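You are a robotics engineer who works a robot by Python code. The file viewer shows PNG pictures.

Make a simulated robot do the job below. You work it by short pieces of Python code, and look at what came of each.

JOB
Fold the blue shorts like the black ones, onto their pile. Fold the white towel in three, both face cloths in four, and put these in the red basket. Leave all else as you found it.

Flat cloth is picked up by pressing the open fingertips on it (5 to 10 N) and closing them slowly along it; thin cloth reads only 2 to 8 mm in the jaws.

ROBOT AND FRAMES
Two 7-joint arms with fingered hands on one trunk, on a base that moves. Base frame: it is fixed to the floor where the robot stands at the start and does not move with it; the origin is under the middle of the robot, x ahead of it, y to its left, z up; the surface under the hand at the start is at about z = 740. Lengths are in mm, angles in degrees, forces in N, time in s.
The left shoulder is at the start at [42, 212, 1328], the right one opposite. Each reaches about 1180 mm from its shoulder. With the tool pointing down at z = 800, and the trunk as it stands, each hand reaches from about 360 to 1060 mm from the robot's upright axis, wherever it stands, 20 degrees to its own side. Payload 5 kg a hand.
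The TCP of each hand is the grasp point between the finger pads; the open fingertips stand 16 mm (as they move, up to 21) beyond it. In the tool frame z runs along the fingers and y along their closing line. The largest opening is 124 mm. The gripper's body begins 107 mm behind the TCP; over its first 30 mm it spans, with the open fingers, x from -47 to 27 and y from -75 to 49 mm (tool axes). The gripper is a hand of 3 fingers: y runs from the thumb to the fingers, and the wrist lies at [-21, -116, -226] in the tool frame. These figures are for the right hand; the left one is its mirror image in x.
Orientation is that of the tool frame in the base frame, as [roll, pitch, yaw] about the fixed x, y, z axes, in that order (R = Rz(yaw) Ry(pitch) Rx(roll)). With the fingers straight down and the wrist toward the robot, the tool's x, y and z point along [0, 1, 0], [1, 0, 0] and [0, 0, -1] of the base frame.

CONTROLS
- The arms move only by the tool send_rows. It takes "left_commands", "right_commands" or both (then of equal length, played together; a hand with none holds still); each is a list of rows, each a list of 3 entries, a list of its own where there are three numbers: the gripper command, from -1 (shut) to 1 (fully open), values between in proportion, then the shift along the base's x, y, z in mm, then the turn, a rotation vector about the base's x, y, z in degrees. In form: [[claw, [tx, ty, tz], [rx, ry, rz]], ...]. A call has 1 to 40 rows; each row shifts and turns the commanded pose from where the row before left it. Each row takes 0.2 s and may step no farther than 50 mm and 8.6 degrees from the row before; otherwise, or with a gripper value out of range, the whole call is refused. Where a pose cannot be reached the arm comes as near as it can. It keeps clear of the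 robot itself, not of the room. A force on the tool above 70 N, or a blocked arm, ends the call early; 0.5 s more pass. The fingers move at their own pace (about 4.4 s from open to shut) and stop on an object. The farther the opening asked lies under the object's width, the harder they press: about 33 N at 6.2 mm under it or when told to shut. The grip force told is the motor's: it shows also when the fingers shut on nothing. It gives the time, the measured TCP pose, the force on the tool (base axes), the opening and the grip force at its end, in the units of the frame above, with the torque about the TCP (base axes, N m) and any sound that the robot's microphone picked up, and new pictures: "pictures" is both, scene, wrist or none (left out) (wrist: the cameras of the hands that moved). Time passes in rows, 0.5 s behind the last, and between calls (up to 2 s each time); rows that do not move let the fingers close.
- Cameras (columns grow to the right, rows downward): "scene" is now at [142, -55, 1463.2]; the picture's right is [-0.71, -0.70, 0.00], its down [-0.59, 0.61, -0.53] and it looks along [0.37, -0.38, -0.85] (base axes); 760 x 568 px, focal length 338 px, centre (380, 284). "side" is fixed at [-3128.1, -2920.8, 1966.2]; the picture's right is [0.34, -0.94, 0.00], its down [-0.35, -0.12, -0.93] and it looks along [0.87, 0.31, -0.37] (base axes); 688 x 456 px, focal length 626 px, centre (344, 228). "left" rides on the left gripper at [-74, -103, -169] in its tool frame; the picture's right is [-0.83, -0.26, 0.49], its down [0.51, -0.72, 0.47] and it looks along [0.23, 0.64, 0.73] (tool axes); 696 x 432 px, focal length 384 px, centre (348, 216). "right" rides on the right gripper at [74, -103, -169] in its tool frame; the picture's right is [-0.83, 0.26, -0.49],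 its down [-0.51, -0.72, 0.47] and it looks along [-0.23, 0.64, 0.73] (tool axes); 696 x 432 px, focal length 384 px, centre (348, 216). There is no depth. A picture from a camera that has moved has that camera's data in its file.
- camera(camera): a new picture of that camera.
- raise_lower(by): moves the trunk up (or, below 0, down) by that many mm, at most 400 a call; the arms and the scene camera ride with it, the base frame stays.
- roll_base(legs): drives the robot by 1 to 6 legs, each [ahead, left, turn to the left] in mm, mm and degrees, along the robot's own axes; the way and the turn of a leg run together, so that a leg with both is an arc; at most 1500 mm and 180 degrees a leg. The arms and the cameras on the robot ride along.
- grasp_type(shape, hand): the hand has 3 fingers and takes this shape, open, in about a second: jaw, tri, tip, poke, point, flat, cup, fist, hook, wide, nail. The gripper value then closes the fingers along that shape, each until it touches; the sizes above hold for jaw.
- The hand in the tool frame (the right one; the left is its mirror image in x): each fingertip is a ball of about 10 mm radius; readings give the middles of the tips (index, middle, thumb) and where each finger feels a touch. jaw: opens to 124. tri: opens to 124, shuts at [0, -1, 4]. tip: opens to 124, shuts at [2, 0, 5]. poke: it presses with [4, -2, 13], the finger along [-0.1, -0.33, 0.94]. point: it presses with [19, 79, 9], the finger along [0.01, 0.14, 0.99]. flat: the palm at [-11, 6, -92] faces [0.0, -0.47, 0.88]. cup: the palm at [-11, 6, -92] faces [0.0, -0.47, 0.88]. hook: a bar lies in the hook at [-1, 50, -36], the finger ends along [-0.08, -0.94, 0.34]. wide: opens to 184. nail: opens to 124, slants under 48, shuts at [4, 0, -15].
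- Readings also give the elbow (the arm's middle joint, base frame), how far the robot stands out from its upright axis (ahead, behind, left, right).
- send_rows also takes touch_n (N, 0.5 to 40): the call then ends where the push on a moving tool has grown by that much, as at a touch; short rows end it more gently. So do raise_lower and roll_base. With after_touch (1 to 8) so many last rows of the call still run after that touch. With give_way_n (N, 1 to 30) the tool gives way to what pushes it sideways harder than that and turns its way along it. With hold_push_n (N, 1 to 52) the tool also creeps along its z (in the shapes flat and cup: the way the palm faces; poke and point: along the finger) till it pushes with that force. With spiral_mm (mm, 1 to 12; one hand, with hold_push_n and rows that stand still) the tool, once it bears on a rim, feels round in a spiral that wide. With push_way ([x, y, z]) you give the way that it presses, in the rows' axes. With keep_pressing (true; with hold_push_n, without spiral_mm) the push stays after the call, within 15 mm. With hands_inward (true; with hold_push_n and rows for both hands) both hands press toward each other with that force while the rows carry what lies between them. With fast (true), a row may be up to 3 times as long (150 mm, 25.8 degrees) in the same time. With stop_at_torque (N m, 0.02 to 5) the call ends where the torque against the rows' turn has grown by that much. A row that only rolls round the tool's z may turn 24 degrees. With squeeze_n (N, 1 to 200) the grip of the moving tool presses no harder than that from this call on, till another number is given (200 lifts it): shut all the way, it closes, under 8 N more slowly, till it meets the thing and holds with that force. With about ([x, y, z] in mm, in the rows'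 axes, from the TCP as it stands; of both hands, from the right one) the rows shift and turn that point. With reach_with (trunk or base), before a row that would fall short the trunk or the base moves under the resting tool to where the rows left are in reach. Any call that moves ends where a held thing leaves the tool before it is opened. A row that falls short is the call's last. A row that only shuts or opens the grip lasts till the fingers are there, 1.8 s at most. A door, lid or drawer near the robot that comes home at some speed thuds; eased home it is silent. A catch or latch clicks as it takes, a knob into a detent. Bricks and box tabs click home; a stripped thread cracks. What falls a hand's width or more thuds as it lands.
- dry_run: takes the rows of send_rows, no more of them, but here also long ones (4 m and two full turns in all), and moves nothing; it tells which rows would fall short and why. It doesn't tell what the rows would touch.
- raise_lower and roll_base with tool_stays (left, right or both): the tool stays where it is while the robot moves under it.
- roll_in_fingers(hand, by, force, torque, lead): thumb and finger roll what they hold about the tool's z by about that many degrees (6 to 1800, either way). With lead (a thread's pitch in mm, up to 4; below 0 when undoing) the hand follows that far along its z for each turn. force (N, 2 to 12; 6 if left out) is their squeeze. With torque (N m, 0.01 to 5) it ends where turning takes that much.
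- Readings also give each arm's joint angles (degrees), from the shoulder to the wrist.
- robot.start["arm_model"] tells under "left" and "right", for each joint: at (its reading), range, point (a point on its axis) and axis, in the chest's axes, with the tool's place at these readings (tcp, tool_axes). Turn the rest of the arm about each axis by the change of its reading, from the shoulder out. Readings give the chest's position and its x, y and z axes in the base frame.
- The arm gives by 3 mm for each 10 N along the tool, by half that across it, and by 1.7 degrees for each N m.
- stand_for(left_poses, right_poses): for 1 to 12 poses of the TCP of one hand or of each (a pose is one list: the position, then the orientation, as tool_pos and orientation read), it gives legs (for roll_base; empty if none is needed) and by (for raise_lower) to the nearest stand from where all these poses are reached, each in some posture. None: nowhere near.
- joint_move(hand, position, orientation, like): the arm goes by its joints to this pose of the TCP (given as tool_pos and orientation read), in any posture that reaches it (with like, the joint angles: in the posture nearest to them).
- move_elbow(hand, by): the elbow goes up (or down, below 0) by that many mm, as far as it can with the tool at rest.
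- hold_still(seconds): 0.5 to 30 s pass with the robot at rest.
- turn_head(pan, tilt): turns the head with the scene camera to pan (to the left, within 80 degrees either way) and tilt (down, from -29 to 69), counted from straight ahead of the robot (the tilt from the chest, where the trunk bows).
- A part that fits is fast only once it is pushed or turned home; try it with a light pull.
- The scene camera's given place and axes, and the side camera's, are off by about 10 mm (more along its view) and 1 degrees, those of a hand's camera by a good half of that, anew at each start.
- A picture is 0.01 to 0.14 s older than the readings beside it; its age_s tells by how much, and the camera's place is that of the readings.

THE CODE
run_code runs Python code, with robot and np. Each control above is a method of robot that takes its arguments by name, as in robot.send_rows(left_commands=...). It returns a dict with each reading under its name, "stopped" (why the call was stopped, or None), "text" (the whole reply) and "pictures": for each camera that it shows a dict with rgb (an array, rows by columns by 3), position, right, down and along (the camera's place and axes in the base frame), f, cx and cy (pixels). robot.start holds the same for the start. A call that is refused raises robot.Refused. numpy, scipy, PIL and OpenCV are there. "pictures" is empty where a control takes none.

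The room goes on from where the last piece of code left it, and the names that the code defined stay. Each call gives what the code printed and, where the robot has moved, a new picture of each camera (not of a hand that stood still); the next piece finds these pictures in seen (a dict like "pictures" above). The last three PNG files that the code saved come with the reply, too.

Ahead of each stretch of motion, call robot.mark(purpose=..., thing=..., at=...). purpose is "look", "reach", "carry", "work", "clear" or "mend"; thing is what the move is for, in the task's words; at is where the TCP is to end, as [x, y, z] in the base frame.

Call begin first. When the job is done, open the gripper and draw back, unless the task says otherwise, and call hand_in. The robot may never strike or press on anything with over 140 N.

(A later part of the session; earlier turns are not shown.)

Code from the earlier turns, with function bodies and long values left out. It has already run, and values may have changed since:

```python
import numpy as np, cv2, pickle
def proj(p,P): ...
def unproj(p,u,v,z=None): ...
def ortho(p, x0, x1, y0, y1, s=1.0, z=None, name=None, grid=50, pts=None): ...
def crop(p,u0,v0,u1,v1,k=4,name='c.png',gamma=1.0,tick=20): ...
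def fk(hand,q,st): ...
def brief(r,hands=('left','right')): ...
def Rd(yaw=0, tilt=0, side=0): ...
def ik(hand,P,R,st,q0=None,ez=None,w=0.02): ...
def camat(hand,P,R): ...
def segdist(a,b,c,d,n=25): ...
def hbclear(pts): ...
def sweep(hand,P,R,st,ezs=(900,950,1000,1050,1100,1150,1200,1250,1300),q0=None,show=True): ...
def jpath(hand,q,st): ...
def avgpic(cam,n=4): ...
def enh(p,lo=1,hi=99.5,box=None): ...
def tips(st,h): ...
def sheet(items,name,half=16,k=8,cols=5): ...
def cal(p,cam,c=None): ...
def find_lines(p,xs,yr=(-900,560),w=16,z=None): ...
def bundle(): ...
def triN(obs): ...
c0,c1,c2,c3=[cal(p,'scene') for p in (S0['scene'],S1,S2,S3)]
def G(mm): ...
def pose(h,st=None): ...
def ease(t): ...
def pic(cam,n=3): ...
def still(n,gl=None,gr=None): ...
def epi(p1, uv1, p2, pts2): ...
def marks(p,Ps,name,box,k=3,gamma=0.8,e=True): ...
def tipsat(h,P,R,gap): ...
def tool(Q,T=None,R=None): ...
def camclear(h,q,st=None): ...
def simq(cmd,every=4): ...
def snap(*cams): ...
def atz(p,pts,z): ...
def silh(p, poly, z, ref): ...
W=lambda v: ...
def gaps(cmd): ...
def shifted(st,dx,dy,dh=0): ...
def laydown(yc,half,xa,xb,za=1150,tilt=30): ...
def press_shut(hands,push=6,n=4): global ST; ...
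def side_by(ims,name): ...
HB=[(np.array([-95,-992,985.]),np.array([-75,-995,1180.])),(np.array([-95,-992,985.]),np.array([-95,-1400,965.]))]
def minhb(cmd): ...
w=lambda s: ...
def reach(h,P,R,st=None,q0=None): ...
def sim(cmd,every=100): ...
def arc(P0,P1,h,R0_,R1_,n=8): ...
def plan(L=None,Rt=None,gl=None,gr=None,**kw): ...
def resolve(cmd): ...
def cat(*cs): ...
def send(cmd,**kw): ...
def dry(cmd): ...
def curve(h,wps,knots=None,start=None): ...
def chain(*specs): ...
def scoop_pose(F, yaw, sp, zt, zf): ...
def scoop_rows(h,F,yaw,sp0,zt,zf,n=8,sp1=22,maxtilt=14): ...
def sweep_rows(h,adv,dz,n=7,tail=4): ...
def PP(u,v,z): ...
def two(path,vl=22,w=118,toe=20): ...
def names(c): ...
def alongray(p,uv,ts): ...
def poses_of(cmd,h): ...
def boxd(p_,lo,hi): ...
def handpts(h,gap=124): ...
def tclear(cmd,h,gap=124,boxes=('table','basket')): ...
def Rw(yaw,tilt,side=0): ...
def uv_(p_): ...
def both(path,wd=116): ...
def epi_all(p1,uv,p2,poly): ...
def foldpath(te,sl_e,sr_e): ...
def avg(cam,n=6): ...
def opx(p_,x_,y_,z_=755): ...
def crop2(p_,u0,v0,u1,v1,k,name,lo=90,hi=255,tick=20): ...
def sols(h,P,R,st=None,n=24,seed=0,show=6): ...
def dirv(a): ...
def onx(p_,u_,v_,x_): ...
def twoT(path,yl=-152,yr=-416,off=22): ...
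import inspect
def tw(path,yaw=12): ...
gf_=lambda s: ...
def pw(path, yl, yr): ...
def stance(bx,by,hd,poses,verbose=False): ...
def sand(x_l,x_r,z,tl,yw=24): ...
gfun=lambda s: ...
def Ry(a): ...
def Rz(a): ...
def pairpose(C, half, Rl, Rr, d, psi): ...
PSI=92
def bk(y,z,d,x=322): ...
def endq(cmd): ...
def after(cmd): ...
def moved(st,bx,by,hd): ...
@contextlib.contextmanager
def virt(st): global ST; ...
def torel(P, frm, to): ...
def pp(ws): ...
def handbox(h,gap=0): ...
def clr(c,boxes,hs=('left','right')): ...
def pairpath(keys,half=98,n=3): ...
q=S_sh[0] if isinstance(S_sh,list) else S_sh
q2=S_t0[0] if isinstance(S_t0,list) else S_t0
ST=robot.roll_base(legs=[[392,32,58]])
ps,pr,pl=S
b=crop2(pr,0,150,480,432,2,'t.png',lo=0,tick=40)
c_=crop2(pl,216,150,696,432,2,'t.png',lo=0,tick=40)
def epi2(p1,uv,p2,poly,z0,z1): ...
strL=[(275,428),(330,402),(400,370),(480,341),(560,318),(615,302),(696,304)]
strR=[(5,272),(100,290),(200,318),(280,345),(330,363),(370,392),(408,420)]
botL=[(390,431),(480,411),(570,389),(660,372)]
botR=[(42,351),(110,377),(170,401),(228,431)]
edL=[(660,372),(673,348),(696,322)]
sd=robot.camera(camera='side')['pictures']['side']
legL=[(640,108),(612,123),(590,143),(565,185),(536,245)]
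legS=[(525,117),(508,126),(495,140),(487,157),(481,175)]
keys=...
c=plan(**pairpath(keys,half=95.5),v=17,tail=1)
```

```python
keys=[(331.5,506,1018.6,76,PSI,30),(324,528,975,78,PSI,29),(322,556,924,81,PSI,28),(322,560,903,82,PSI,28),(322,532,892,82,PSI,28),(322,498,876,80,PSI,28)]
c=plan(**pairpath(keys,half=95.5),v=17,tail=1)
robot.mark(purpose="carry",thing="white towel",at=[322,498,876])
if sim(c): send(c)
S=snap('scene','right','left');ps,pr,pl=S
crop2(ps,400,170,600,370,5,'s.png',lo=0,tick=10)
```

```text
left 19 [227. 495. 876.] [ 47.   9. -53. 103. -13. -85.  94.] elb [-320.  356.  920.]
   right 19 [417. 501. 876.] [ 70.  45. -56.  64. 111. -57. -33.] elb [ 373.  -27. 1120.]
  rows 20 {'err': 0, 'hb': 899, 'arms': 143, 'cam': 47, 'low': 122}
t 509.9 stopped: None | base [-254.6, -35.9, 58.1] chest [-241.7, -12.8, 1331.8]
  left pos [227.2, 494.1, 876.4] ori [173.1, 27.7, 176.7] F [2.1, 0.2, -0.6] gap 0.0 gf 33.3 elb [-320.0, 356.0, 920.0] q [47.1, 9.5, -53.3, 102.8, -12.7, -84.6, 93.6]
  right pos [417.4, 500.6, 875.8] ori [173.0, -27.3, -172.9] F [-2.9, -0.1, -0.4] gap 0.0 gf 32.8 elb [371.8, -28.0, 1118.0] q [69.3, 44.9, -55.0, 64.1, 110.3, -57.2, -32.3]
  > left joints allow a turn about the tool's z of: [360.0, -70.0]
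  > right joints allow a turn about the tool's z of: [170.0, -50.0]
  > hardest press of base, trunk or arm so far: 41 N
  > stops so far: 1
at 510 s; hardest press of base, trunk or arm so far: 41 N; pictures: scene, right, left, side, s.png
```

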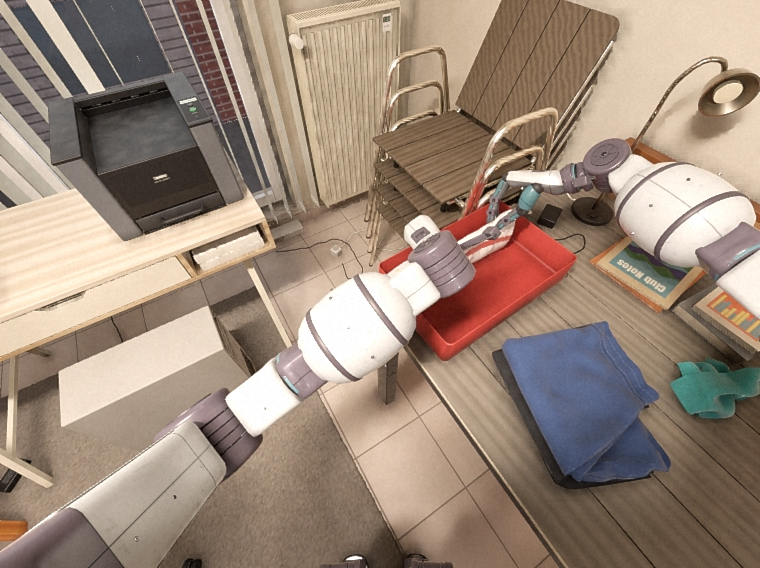

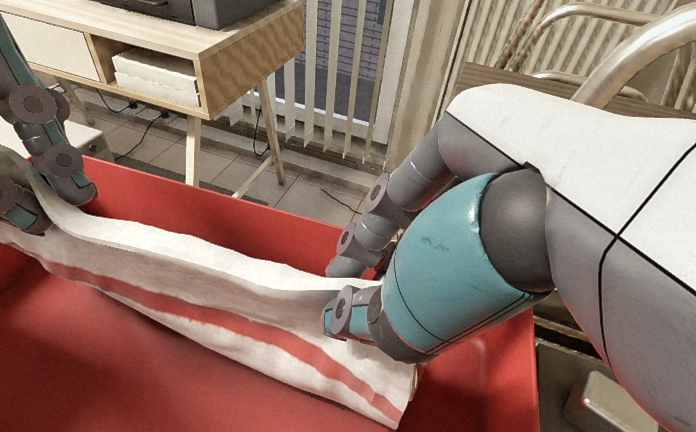

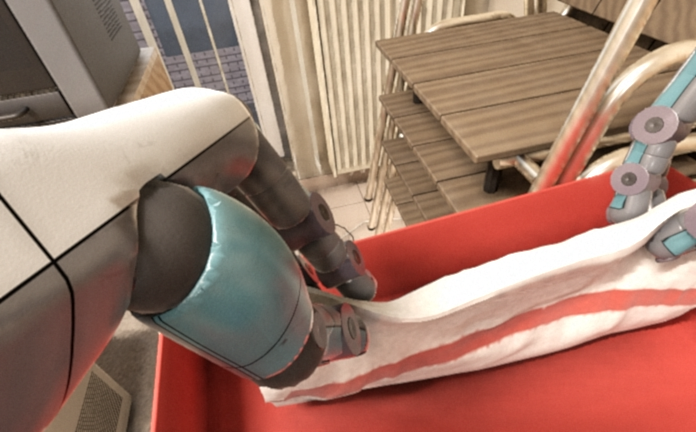

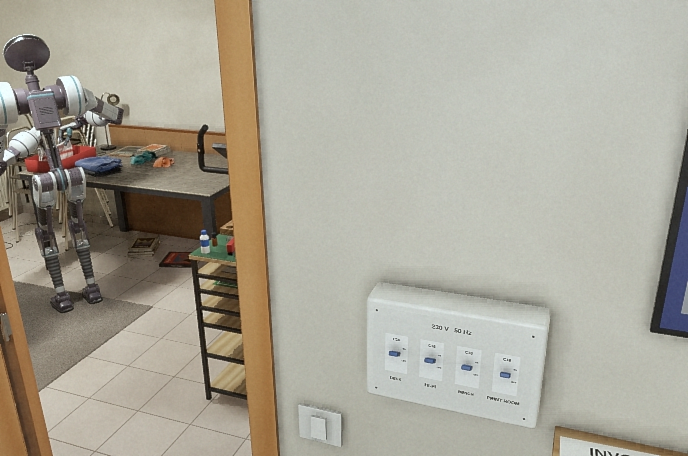

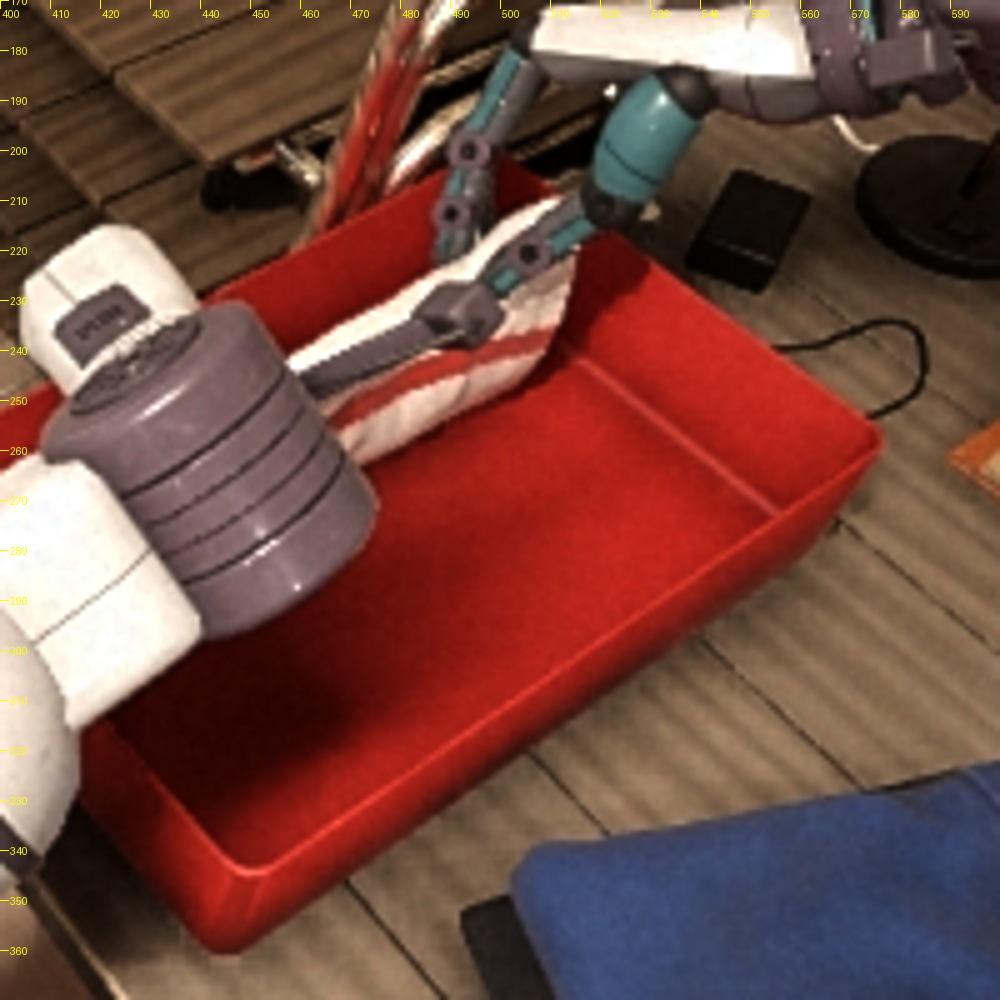

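```python
for z in (748,770,790): print(z,[unproj(ps,*uv,z).round().tolist() for uv in [(503,247),(472,263)]],[unproj(pr,*uv,z).round().tolist() for uv in [(110,295),(250,368),(395,429)]],[unproj(pl,*uv,z).round().tolist() for uv in [(330,399),(500,366),(690,321)]])
botL=[(270,403),(330,399),(420,382),(500,366),(600,339),(690,321)]
for uv in [(472,263),(488,254),(503,247)]: print(epi2(ps,uv,pl,botL,740,860))
keys=[(322.3,497.3,876,80,PSI,28),(322,470,842,76,PSI,28),(322,447,812,72,PSI,28),(322,428,796,68,PSI,28)]
c=plan(**pairpath(keys,half=95),v=15,tail=1)
print(sim(c,6));clr(c,('wallR','wallL','wallN','wallF','pile'))
```

```text
748 [[481.0, 486.0, 748.0], [367.0, 490.0, 748.0]] [[198.0, 503.0, 748.0], [343.0, 490.0, 748.0], [461.0, 487.0, 748.0]] [[207.0, 497.0, 748.0], [342.0, 484.0, 748.0], [508.0, 474.0, 748.0]]
770 [[461.0, 475.0, 770.0], [351.0, 479.0, 770.0]] [[216.0, 494.0, 770.0], [350.0, 481.0, 770.0], [459.0, 479.0, 770.0]] [[207.0, 488.0, 770.0], [332.0, 476.0, 770.0], [486.0, 466.0, 770.0]]
790 [[443.0, 465.0, 790.0], [336.0, 468.0, 790.0]] [[232.0, 485.0, 790.0], [356.0, 473.0, 790.0], [457.0, 472.0, 790.0]] [[208.0, 480.0, 790.0], [323.0, 468.0, 790.0], [466.0, 460.0, 790.0]]
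([334.0, 467.0, 792.0], np.float64(0.0))
([379.0, 461.0, 806.0], np.float64(0.0))
([425.0, 455.0, 810.0], np.float64(0.1))
   left 5 [227. 451. 821.] [ 43.   9. -60. 100. -25. -82.  99.] elb [-331.  326.  902.]
   right 5 [417. 458. 821.] [ 59.  47. -49.  66. 117. -53. -45.] elb [ 360.  -76. 1082.]
   left 10 [227. 425. 796.] [ 41.   8. -65.  98. -33. -82. 103.] elb [-333.  308.  893.]
   right 10 [417. 431. 796.] [ 53.  48. -44.  66. 123. -51. -54.] elb [ 348. -105. 1061.]
  rows 11 {'err': 0, 'hb': 897, 'arms': 142, 'cam': 38, 'low': 88}
True
  left [64, 66, 71, 70, 63, 50, 38, 28, 23, 22, 22] (22, 'wallN', (47, -68, -107))
  right [57, 59, 64, 67, 62, 49, 36, 26, 20, 19, 19] (19, 'wallF', (-47, -68, -107))
at 510 s; hardest press of base, trunk or arm so far: 41 N; pictures: none, as the robot has not moved
```

```python
for ye,ze,de in ((398,797,76),(398,800,72),(405,797,73),(392,800,76)):
    keys=[(322.3,497.3,876,80,PSI,28),(322,458,842,79,PSI,28),(322,424,812,(77+de)/2,PSI,28),(322,ye,ze,de,PSI,28)]
    c=plan(**pairpath(keys,half=95),v=18)
    c=cat(c,{k:[[G(24),[0,0,0],[0,0,0]]] for k in ('left_commands','right_commands')})
    print(ye,ze,de,sim(c));clr(c,('wallR','wallL','wallN','wallF','pile'))
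```

```text
left 10 [227. 395. 797.] [ 40.   7. -63. 101. -27. -84. 102.] elb [-330.  295.  888.]
   right 10 [417. 401. 797.] [ 55.  52. -49.  70. 118. -52. -45.] elb [ 364. -121. 1086.]
  rows 11 {'err': 0, 'hb': 895, 'arms': 142, 'cam': 42, 'low': 90}
398 797 76 True
  left [65, 69, 77, 70, 64, 56, 38, 21, 11, 7, 3] (3, 'wallR', (0, -48, -65))
  right [58, 62, 70, 73, 68, 55, 44, 29, 19, 15, 11] (11, 'wallR', (0, -48, -65))
   left 10 [227. 395. 800.] [ 40.   7. -64. 100. -31. -84. 102.] elb [-329.  296.  889.]
   right 10 [417. 401. 800.] [ 52.  52. -46.  70. 121. -51. -50.] elb [ 359. -129. 1078.]
  rows 11 {'err': 0, 'hb': 893, 'arms': 142, 'cam': 42, 'low': 91}
398 800 72 True
  left [65, 69, 76, 69, 64, 54, 36, 19, 8, 4, 0] (0, 'wallR', (0, -48, -65))
  right [58, 62, 70, 73, 67, 53, 42, 27, 16, 12, 7] (7, 'wallR', (0, -48, -65))
   left 10 [227. 402. 797.] [ 40.   7. -64. 100. -30. -83. 102.] elb [-331.  299.  890.]
   right 10 [417. 408. 797.] [ 54.  51. -47.  69. 120. -51. -49.] elb [ 359. -120. 1078.]
  rows 11 {'err': 0, 'hb': 895, 'arms': 142, 'cam': 41, 'low': 92}
405 797 73 True
  left [65, 69, 77, 70, 64, 58, 40, 24, 14, 10, 5] (5, 'wallR', (0, -48, -65))
  right [58, 62, 70, 73, 68, 57, 45, 32, 22, 18, 14] (14, 'wallR', (0, -48, -65))
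   left 10 [227. 389. 800.] [ 40.   7. -63. 101. -27. -84. 102.] elb [-329.  293.  887.]
   right 10 [417. 395. 800.] [ 54.  53. -49.  71. 119. -52. -45.] elb [ 365. -128. 1089.]
  rows 11 {'err': 0, 'hb': 894, 'arms': 142, 'cam': 42, 'low': 89}
392 800 76 True
  left [65, 69, 76, 69, 63, 53, 35, 18, 8, 5, 1] (1, 'wallR', (0, -48, -65))
  right [58, 62, 70, 73, 66, 53, 43, 26, 15, 11, 7] (7, 'wallR', (0, -48, -65))
at 510 s; hardest press of base, trunk or arm so far: 41 N; pictures: none, as the robot has not moved
```

```python
keys=[(322.3,497.3,876,80,PSI,28),(322,460,842,79,PSI,28),(322,427,812,78,PSI,28),(322,402,797,77,PSI,28)]
c=plan(**pairpath(keys,half=95),v=18,tail=1)
robot.mark(purpose="carry",thing="white towel",at=[322,402,797])
send(c)
S=snap('scene','right','left');ps,pr,pl=S
crop2(ps,400,170,600,370,5,'s.png',lo=0,tick=10)
```

```text
t 512.6 stopped: None | base [-254.6, -35.9, 58.1] chest [-241.8, -13.2, 1332.2]
  left pos [226.5, 398.1, 796.8] ori [168.9, 27.2, 175.1] F [1.4, 0.3, -0.3] gap 0.0 gf 33.4 elb [-331.0, 297.0, 889.1] q [40.0, 7.1, -62.2, 100.5, -26.3, -83.4, 101.7]
  right pos [416.9, 405.7, 797.5] ori [169.2, -27.6, -171.1] F [-2.3, -0.3, 0.0] gap 0.0 gf 33.2 elb [364.0, -112.9, 1088.0] q [56.2, 51.2, -50.4, 69.1, 118.0, -52.5, -44.0]
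  > left joints allow a turn about the tool's z of: [360.0, -90.0]
  > right joints allow a turn about the tool's z of: [210.0, -70.0]
  > hardest press of base, trunk or arm so far: 41 N
  > stops so far: 1
at 513 s; hardest press of base, trunk or arm so far: 41 N; pictures: scene, right, left, side, s.png
```

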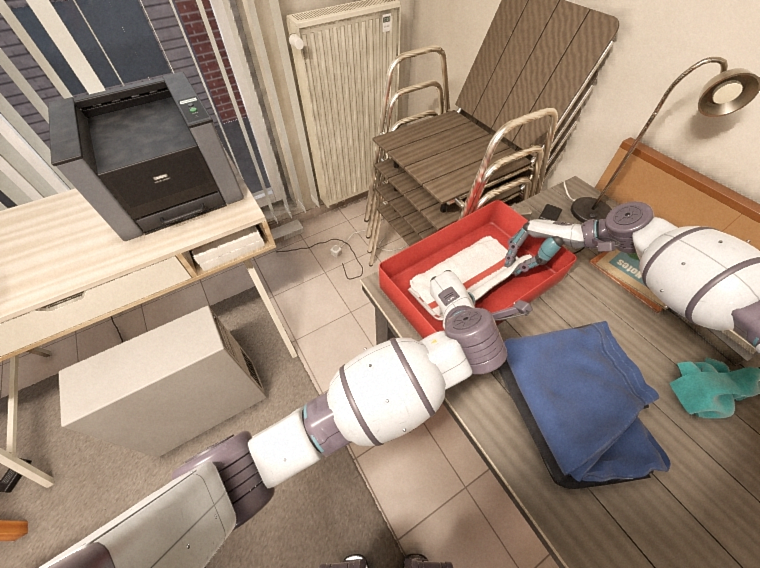

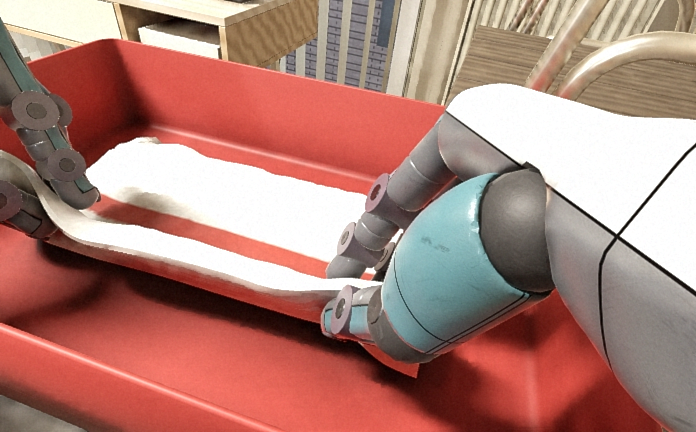

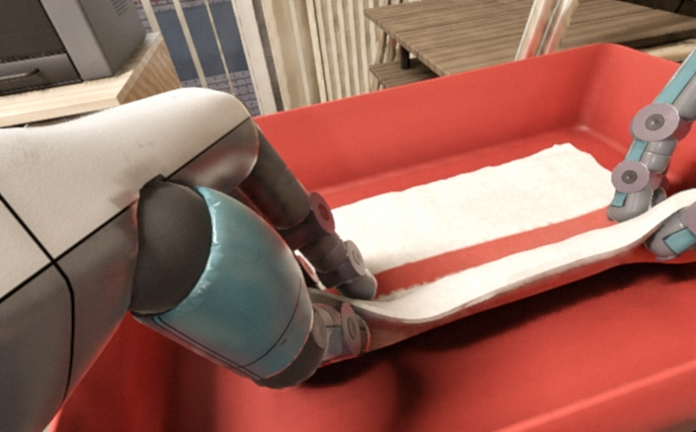

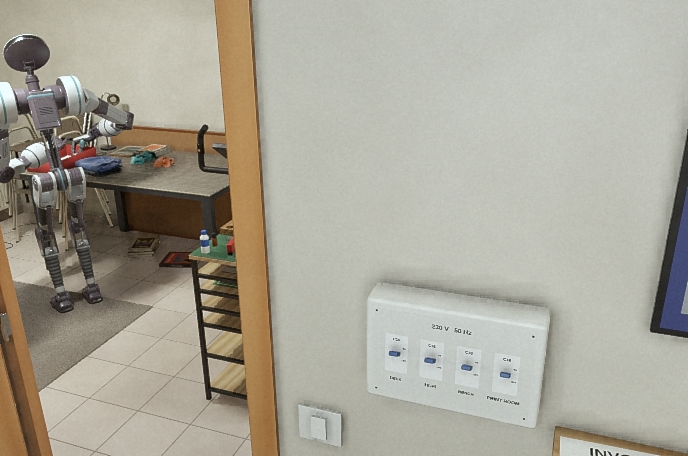

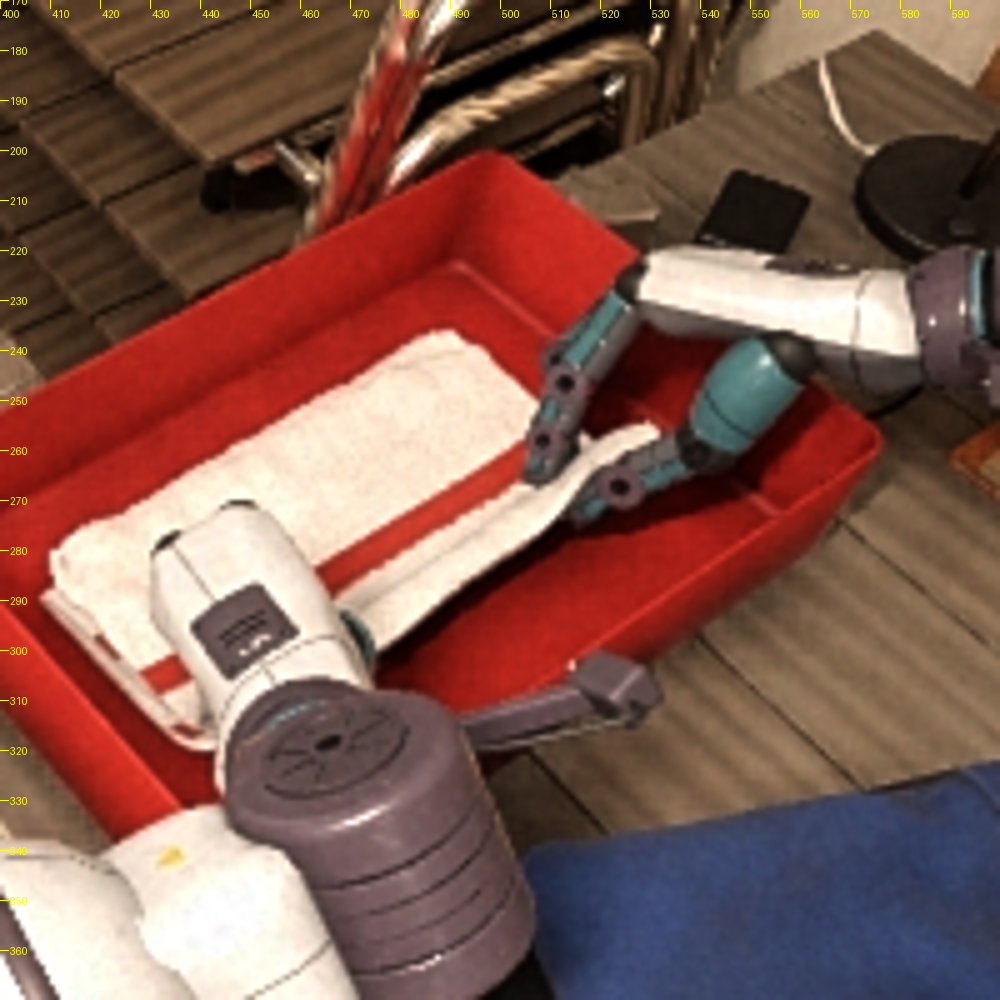

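```python
PL,RL=pose('left');PR,RR=pose('right')
c1_={k:[[G(24),[0,0,0],[0,0,0]]] for k in ('left_commands','right_commands')}
c=chain(c1_,dict(L=[(PL+[-20,-4,40],RL),(PL+[-45,-30,120],RL),(PL+[-70,-110,215],Rz(-12)@RL)],Rt=[(PR+[20,-4,40],RR),(PR+[42,-30,120],RR),(PR+[70,-130,215],Rz(-18)@RR)],gl=G(26),gr=G(26),v=34))
ok=sim(c);clr(c,('wallR','wallL','wallN','wallF','pile'))
robot.mark(purpose="clear",thing="white towel",at=[322,282,1012])
if ok: send(c)
S=snap('scene','right','left');ps,pr,pl=S
ortho(ps,50,650,250,650,s=2,z=760,name='o.png')
```

```text
left 11 [ 156.  288. 1012.] [  44.    6.  -63.  131.  -20. -107.   84.] elb [-308.  316.  903.]
   right 11 [ 487.  276. 1012.] [ 53.  81. -46.  95. 125. -41. -22.] elb [ 387. -291. 1258.]
  rows 12 {'err': 0, 'hb': 833, 'arms': 143, 'cam': 41, 'low': 91}
  left [6, 9, 20, 35, 48, 63, 83, 105, 129, 149, 160, 164] (6, 'wallR', (0, -48, -65))
  right [16, 18, 27, 43, 57, 72, 90, 111, 133, 151, 161, 164] (16, 'wallR', (0, -48, -65))
t 516.1 stopped: None | base [-254.6, -35.9, 58.1] chest [-241.6, -12.7, 1331.5]
  left pos [156.4, 289.0, 1012.1] ori [169.1, 27.2, 163.3] F [-0.5, 0.3, -0.4] gap 27.4 gf 0.0 elb [-307.1, 314.0, 901.0] q [43.7, 5.9, -62.9, 131.4, -19.6, -107.0, 83.6]
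  right pos [486.5, 275.6, 1012.3] ori [169.2, -27.5, 171.0] F [-0.3, -0.1, -0.1] gap 23.3 gf 0.0 elb [386.9, -291.2, 1258.0] q [53.5, 81.0, -46.4, 94.9, 125.2, -41.0, -22.6]
  > left joints allow a turn about the tool's z of: [360.0, -40.0]
  > right joints allow a turn about the tool's z of: [180.0, -150.0]
  > hardest press of base, trunk or arm so far: 41 N
  > stops so far: 1
at 516 s; hardest press of base, trunk or arm so far: 41 N; pictures: scene, right, left, side, o.png
```

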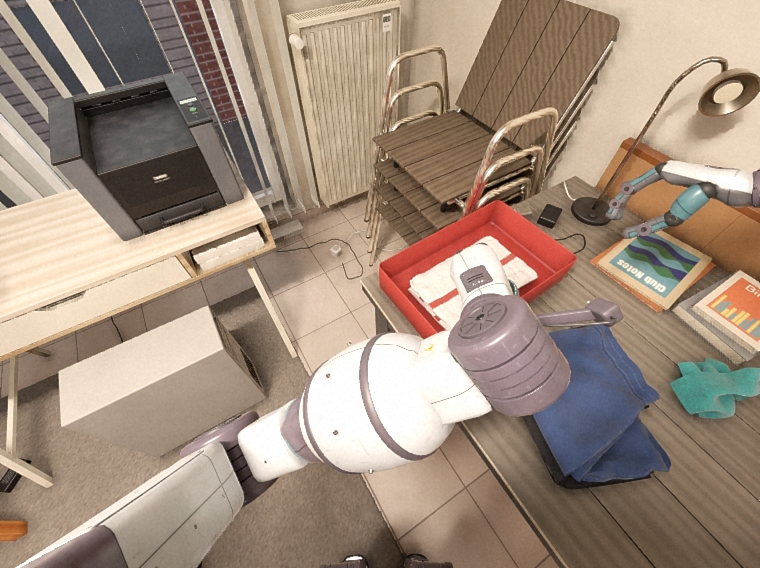

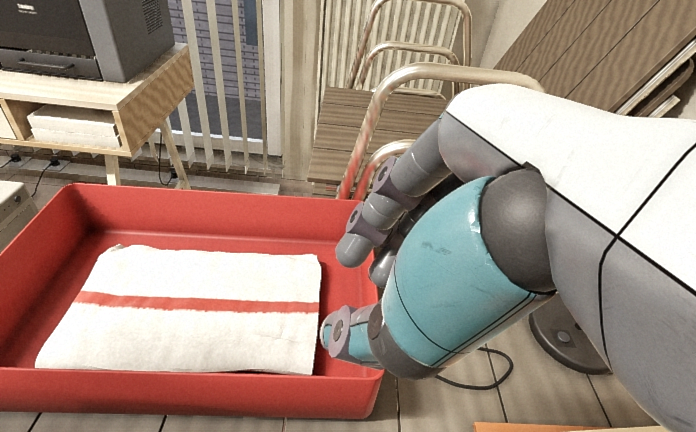

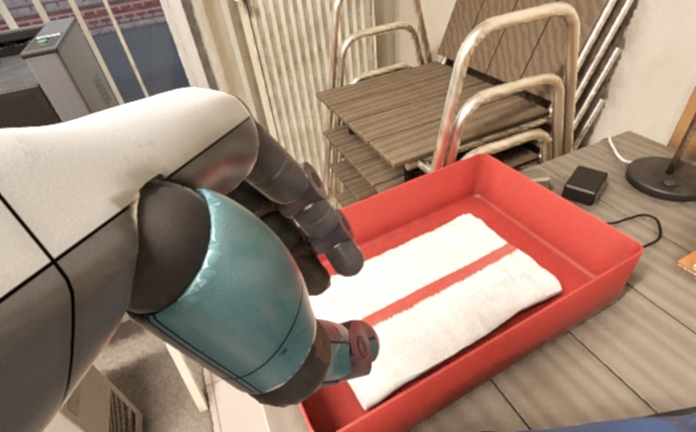

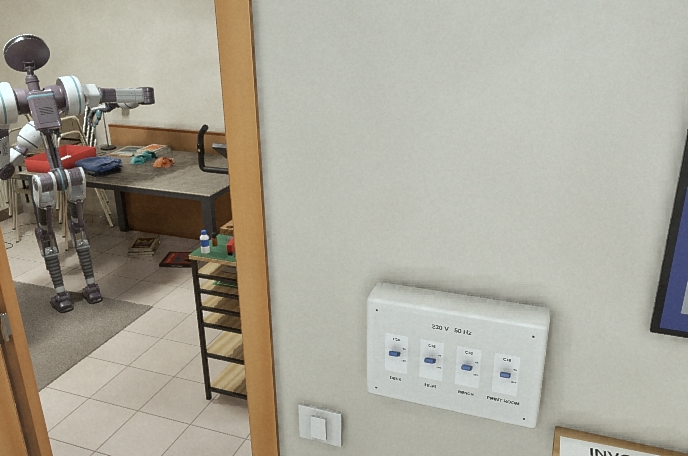

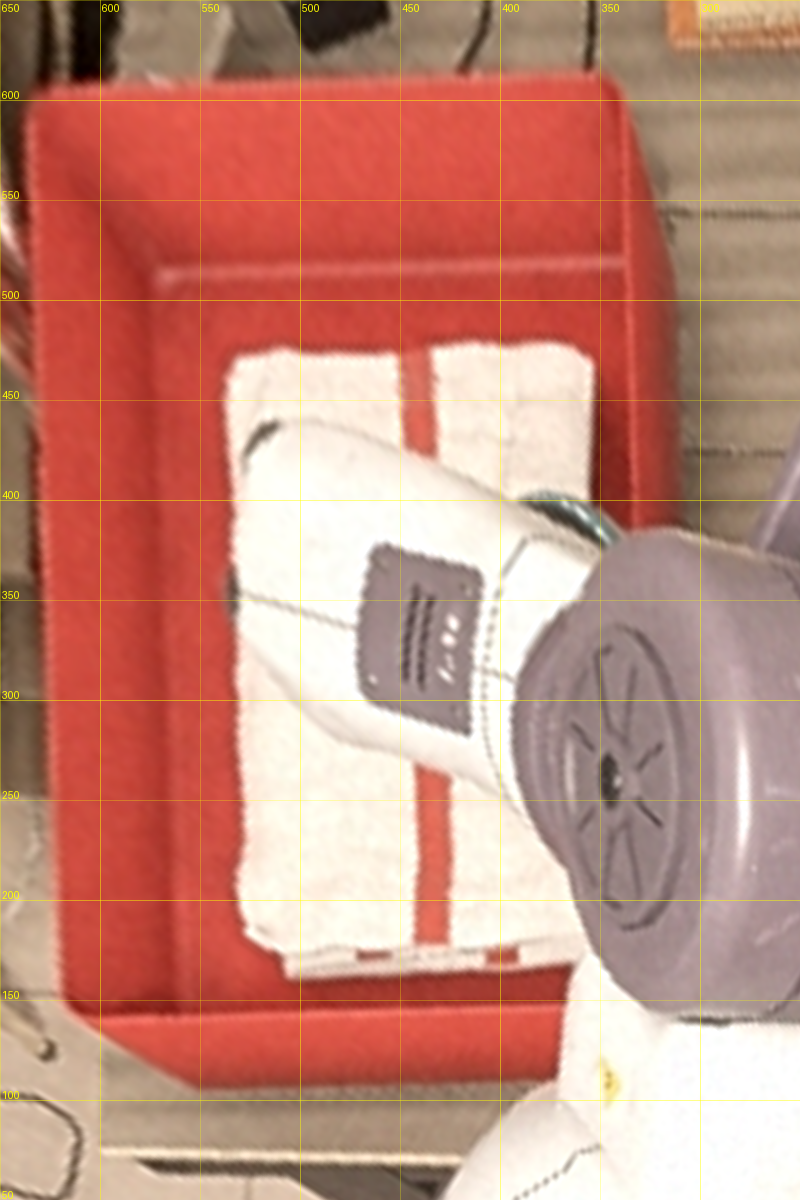

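```python
ims=[ortho(p_,420,760,-380,60,s=2.2,z=750) for p_ in (c0,c1)]
side_by(ims,'t.png')
ims=[ortho(p_,420,760,-380,60,s=2.2,z=750) for p_ in (q2,ps)]
side_by(ims,'o.png')
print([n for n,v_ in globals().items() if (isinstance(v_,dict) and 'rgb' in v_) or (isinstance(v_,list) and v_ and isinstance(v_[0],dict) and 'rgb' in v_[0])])
```

```text
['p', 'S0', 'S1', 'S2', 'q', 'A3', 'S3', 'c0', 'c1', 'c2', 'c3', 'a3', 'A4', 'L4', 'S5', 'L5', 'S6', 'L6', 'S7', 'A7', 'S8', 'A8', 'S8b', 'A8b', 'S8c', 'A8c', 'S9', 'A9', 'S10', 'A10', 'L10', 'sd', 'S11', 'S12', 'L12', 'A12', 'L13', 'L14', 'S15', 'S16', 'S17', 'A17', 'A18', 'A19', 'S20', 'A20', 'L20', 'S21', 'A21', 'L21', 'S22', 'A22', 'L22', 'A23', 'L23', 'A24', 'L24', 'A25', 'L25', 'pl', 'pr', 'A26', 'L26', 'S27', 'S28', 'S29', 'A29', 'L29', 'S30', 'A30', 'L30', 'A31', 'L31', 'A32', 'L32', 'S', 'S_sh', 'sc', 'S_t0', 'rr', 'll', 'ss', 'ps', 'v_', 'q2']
at 516 s; hardest press of base, trunk or arm so far: 41 N; pictures: t.png, o.png
```

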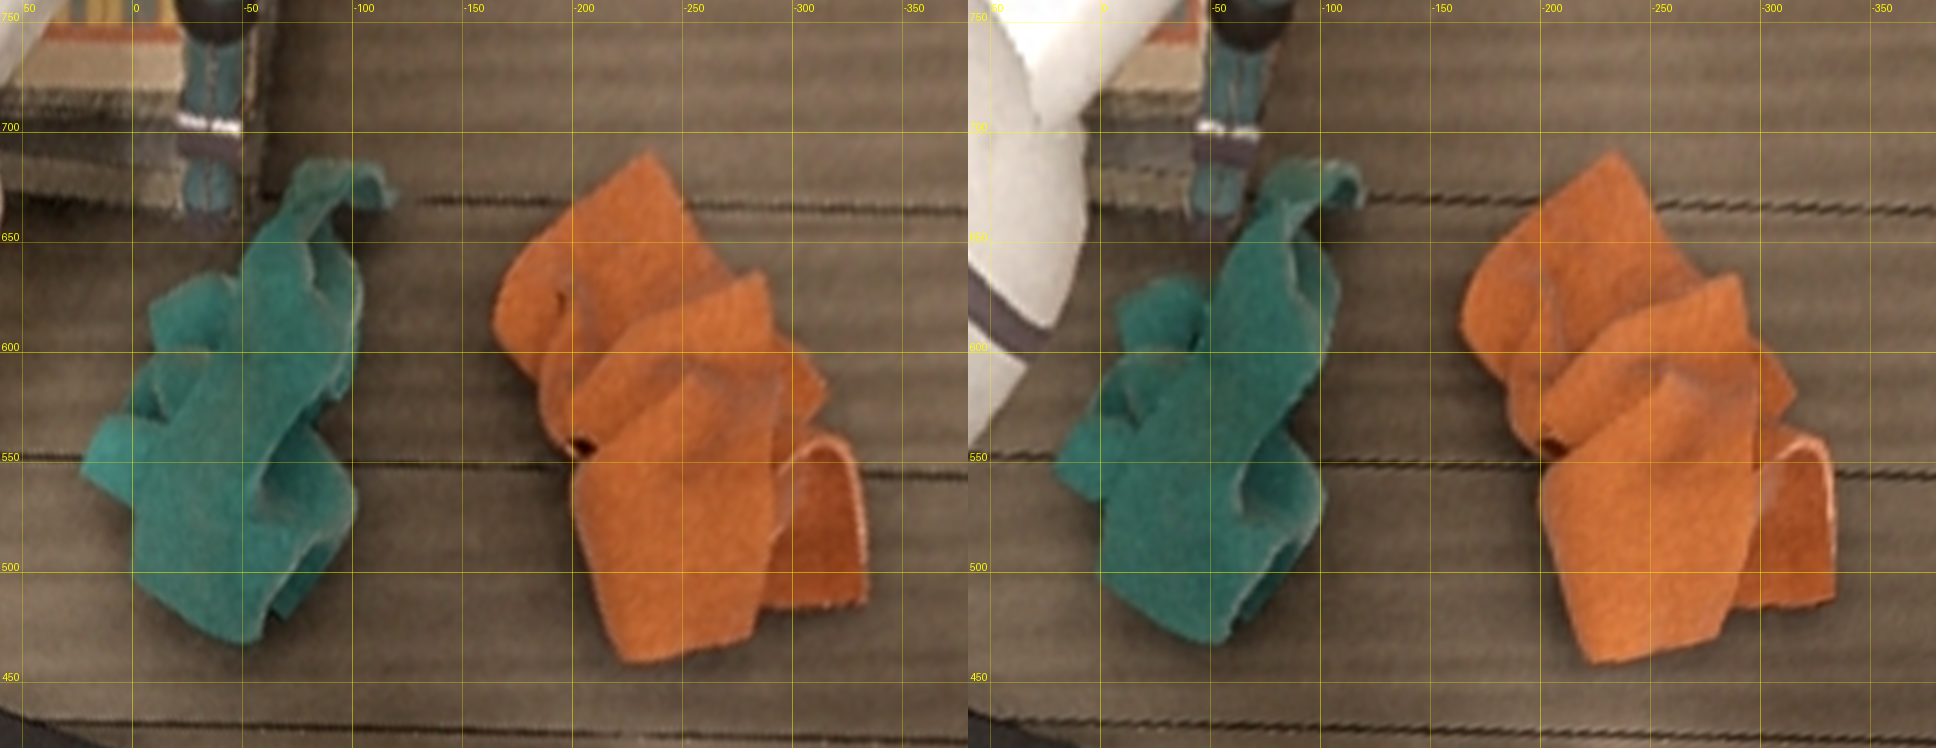

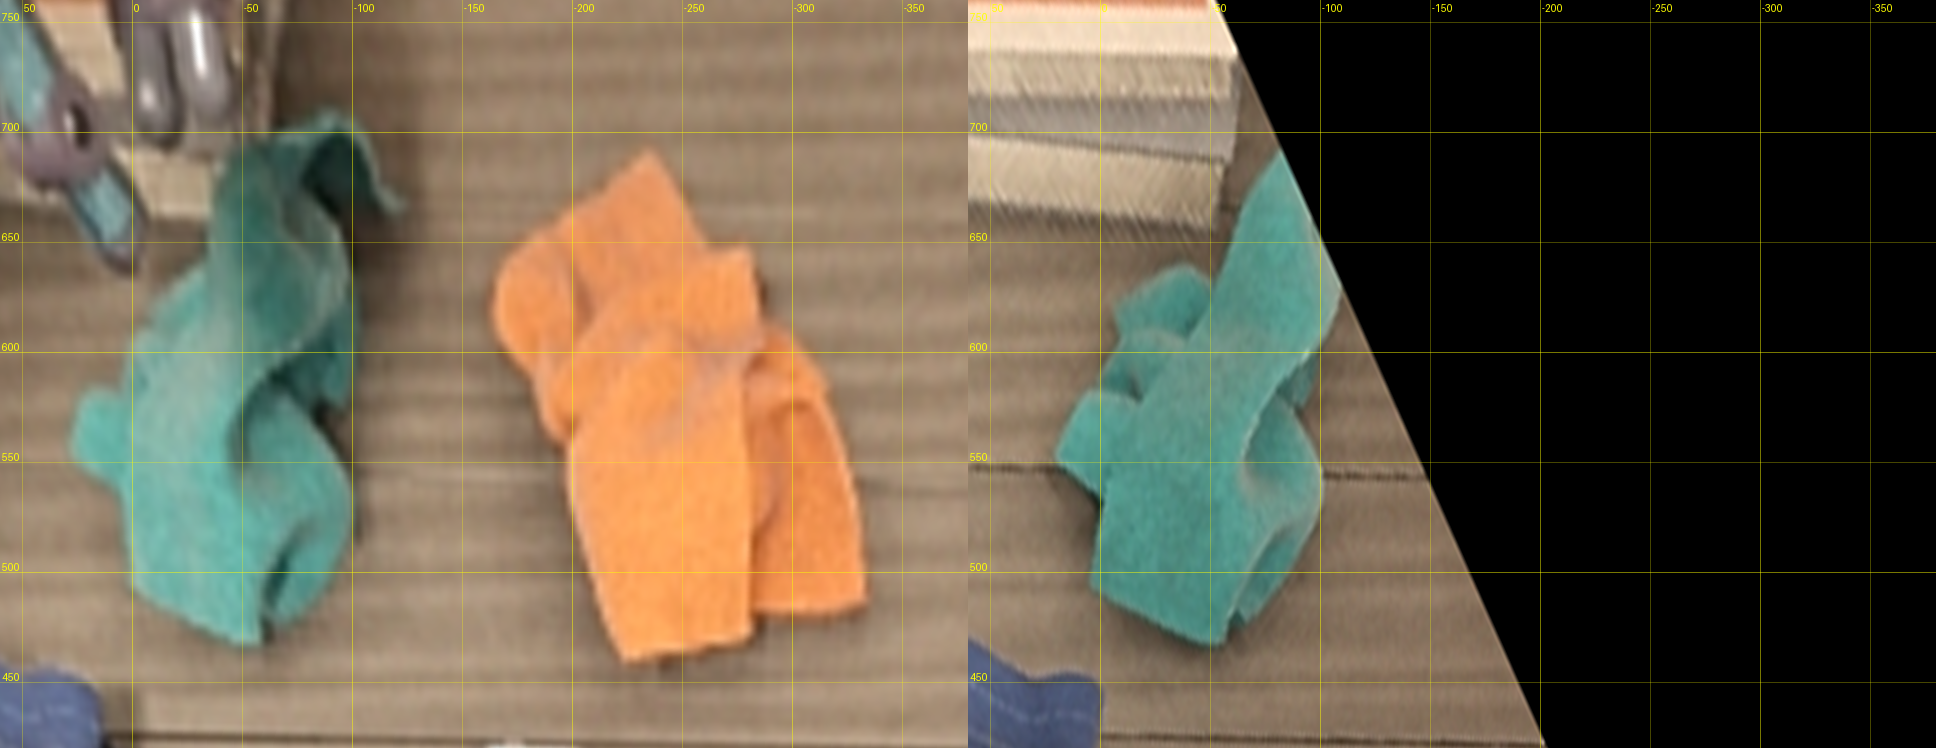

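```python
def legs_to(bx,by,hd,st=None):
    b=(st or ST)['robot x, y, heading'];th=np.radians(hd-b[2]);d=Rz(-b[2])[:2,:2]@[bx-b[0],by-b[1]]
    k=1 if abs(th)<1e-6 else np.sin(th/2)/(th/2)
    a=Rz(-np.degrees(th)/2)[:2,:2]@d/k;return [round(float(a[0]),1),round(float(a[1]),1),round(hd-b[2],1)]
def sweepbase(leg,st=None):
    st=st or ST;b=st['robot x, y, heading'];th=np.radians(leg[2]) or 1e-6
    for f_ in np.linspace(0.2,1,5):
        t_=th*f_;d_=Rz(b[2])[:2,:2]@(np.array([[np.sin(t_),-(1-np.cos(t_))],[1-np.cos(t_),np.sin(t_)]])@leg[:2]/th)
        s_=shifted(st,d_[0],d_[1],np.degrees(t_));o=[]
        for h in ('left','right'):
            t,Rt_,pts=fk(h,np.array(st[h+'_joint angles']),s_);o.append((t.round().tolist(),pts[3].round().tolist()))
        print(round(f_,1),(d_+b[:2]).round(),o,'hb',round(hbclear(pts)))
leg=legs_to(-270,-160,0);print(leg);sweepbase(leg);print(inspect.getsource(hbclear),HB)
```

```text
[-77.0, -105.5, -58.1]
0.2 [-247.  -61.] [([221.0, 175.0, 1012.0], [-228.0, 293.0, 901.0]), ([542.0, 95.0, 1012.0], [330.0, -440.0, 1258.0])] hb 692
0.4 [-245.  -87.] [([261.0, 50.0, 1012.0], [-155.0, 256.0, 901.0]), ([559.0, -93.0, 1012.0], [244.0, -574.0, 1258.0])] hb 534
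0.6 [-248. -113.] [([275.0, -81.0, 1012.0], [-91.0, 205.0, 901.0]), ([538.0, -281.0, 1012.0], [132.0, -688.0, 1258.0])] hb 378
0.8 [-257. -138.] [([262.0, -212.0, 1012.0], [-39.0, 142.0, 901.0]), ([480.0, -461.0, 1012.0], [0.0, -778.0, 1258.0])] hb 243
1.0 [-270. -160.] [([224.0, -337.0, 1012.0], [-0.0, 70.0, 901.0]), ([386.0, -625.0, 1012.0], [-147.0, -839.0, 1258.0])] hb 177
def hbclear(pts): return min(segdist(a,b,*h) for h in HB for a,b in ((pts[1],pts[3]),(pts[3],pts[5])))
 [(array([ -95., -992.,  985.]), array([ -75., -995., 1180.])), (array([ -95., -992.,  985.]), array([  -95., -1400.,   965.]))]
at 516 s; hardest press of base, trunk or arm so far: 41 N; pictures: none, as the robot has not moved
```

```python
robot.mark(purpose="reach",thing="face cloths",at=[386,-625,1012])
ST=robot.roll_base(legs=[leg]);brief(ST)
# hover poses: right hand toward the orange cloth's flat corner, left hand opposite
cR=np.array([487.,-335.])
for L_,R_ in (((400,-120,900),(455,-372,850)),):
    c=plan(L=[((300,-230,985),Rw(10,12,-18)),(L_,Rw(-35,15,0))],Rt=[((420,-520,950),Rw(45,10,14)),(R_,Rw(42,8,0))],gl=G(45),gr=G(45),v=40)
    print(sim(c,5));clr(c,('pile','table'))
```

```text
t 519.4 stopped: None | base [-271.0, -161.4, -0.2] chest [-246.6, -157.9, 1331.4]
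  left pos [219.5, -338.0, 1012.5] ori [169.1, 27.2, 105.0] F [0.0, 0.3, 0.2] gap 27.4 gf 0.0 elb [-1.9, 70.0, 900.9] q [43.7, 5.8, -62.9, 131.4, -19.5, -107.1, 83.6]
  right pos [382.1, -625.8, 1012.8] ori [169.2, -27.5, 112.8] F [-0.3, 0.2, 0.1] gap 23.3 gf 0.1 elb [-152.0, -838.0, 1258.0] q [53.6, 81.0, -46.4, 94.9, 125.2, -41.1, -22.6]
  > hardest press of base, trunk or arm so far: 41 N
  > stops so far: 1
   left 4 [ 292. -239.  989.] [ 47.  19. -54. 131.  -4. -97.  74.] elb [ 15. 182. 931.]
   right 4 [ 408. -560.  975.] [ 59.  71. -48.  92. 115. -49. -31.] elb [ -93. -814. 1203.]
   left 9 [ 374. -145.  933.] [ 52.  39. -53. 122.  20. -64.  48.] elb [  12.  330. 1014.]
   right 9 [ 442. -436.  895.] [ 62.  60. -57.  97.  88. -42. -20.] elb [ -29. -769. 1148.]
   left 13 [ 400. -120.  900.] [ 57.  43. -58. 115.  31. -51.  31.] elb [  21.  358. 1049.]
   right 13 [ 455. -372.  850.] [ 61.  53. -60.  98.  67. -40.  -5.] elb [  -2. -735. 1112.]
  rows 14 {'err': 0, 'hb': 177, 'arms': 184, 'cam': 57, 'low': 104}
True
  left [254, 252, 247, 236, 213, 195, 178, 155, 133, 112, 93, 80, 72, 69] (69, 'pile', (0, -32, 3))
  right [254, 250, 241, 230, 217, 203, 189, 173, 156, 138, 120, 105, 96, 94] (94, 'table', (0, -32, 3))
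at 519 s; hardest press of base, trunk or arm so far: 41 N; pictures: scene, right, left, side
```

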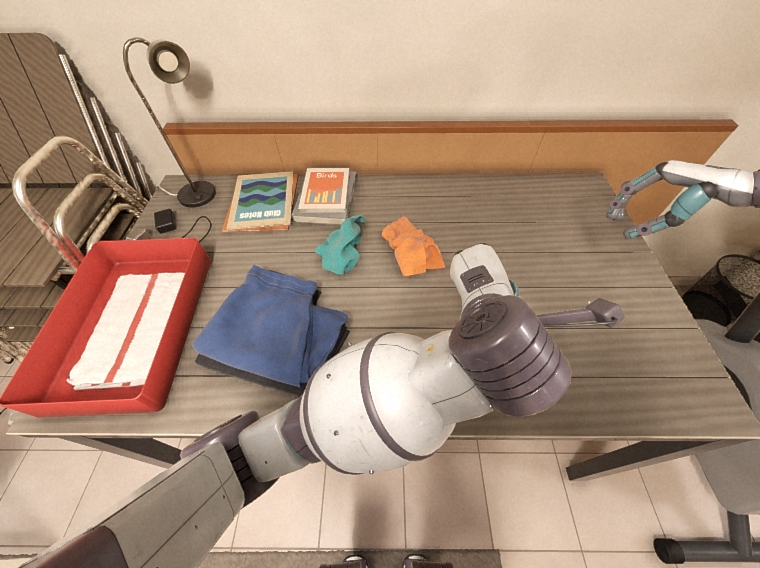

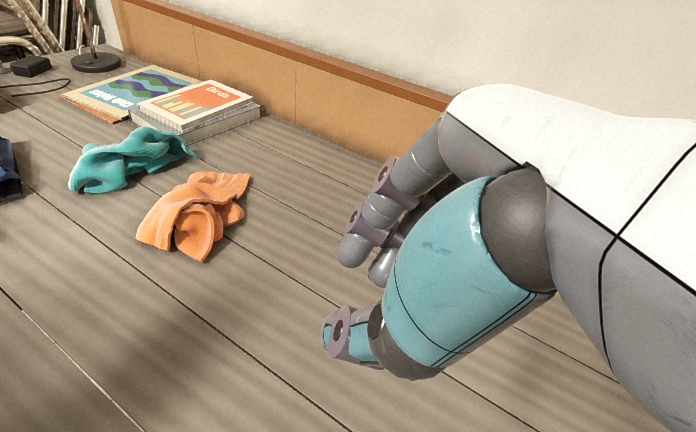

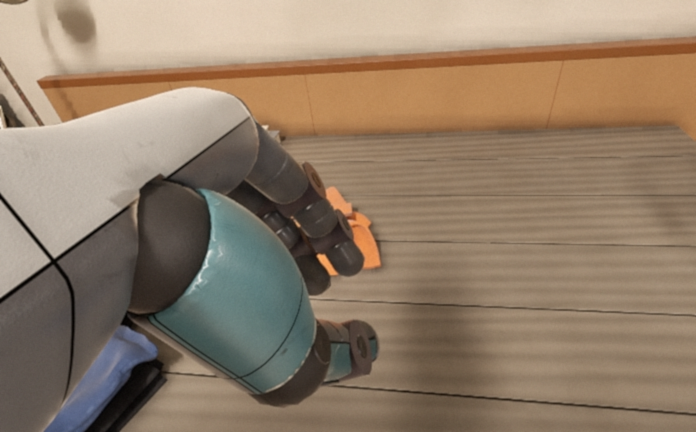

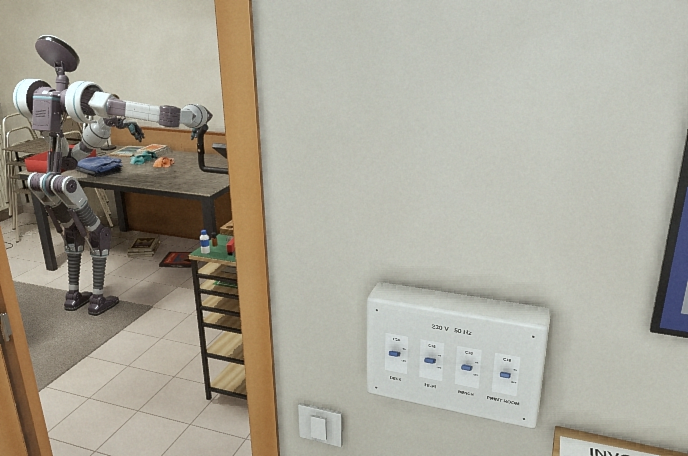

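```python
def avgs(cam,n=4):
    ps_=[snap(cam)[0] for _ in range(n)];o=dict(ps_[0]);o['rgb']=np.mean([p_['rgb'] for p_ in ps_],0).round().astype(np.uint8);return o
O1s,O1r=avgs('scene'),avgs('right')
crop(O1r,125,160,265,275,k=9,name='t.png',tick=10)
crop(O1s,305,205,455,285,k=9,name='s.png',tick=10)
crop(O1r,55,115,215,205,k=9,name='h.png',tick=10)
```

```text
at 519 s; hardest press of base, trunk or arm so far: 41 N; pictures: t.png, s.png, h.png
```

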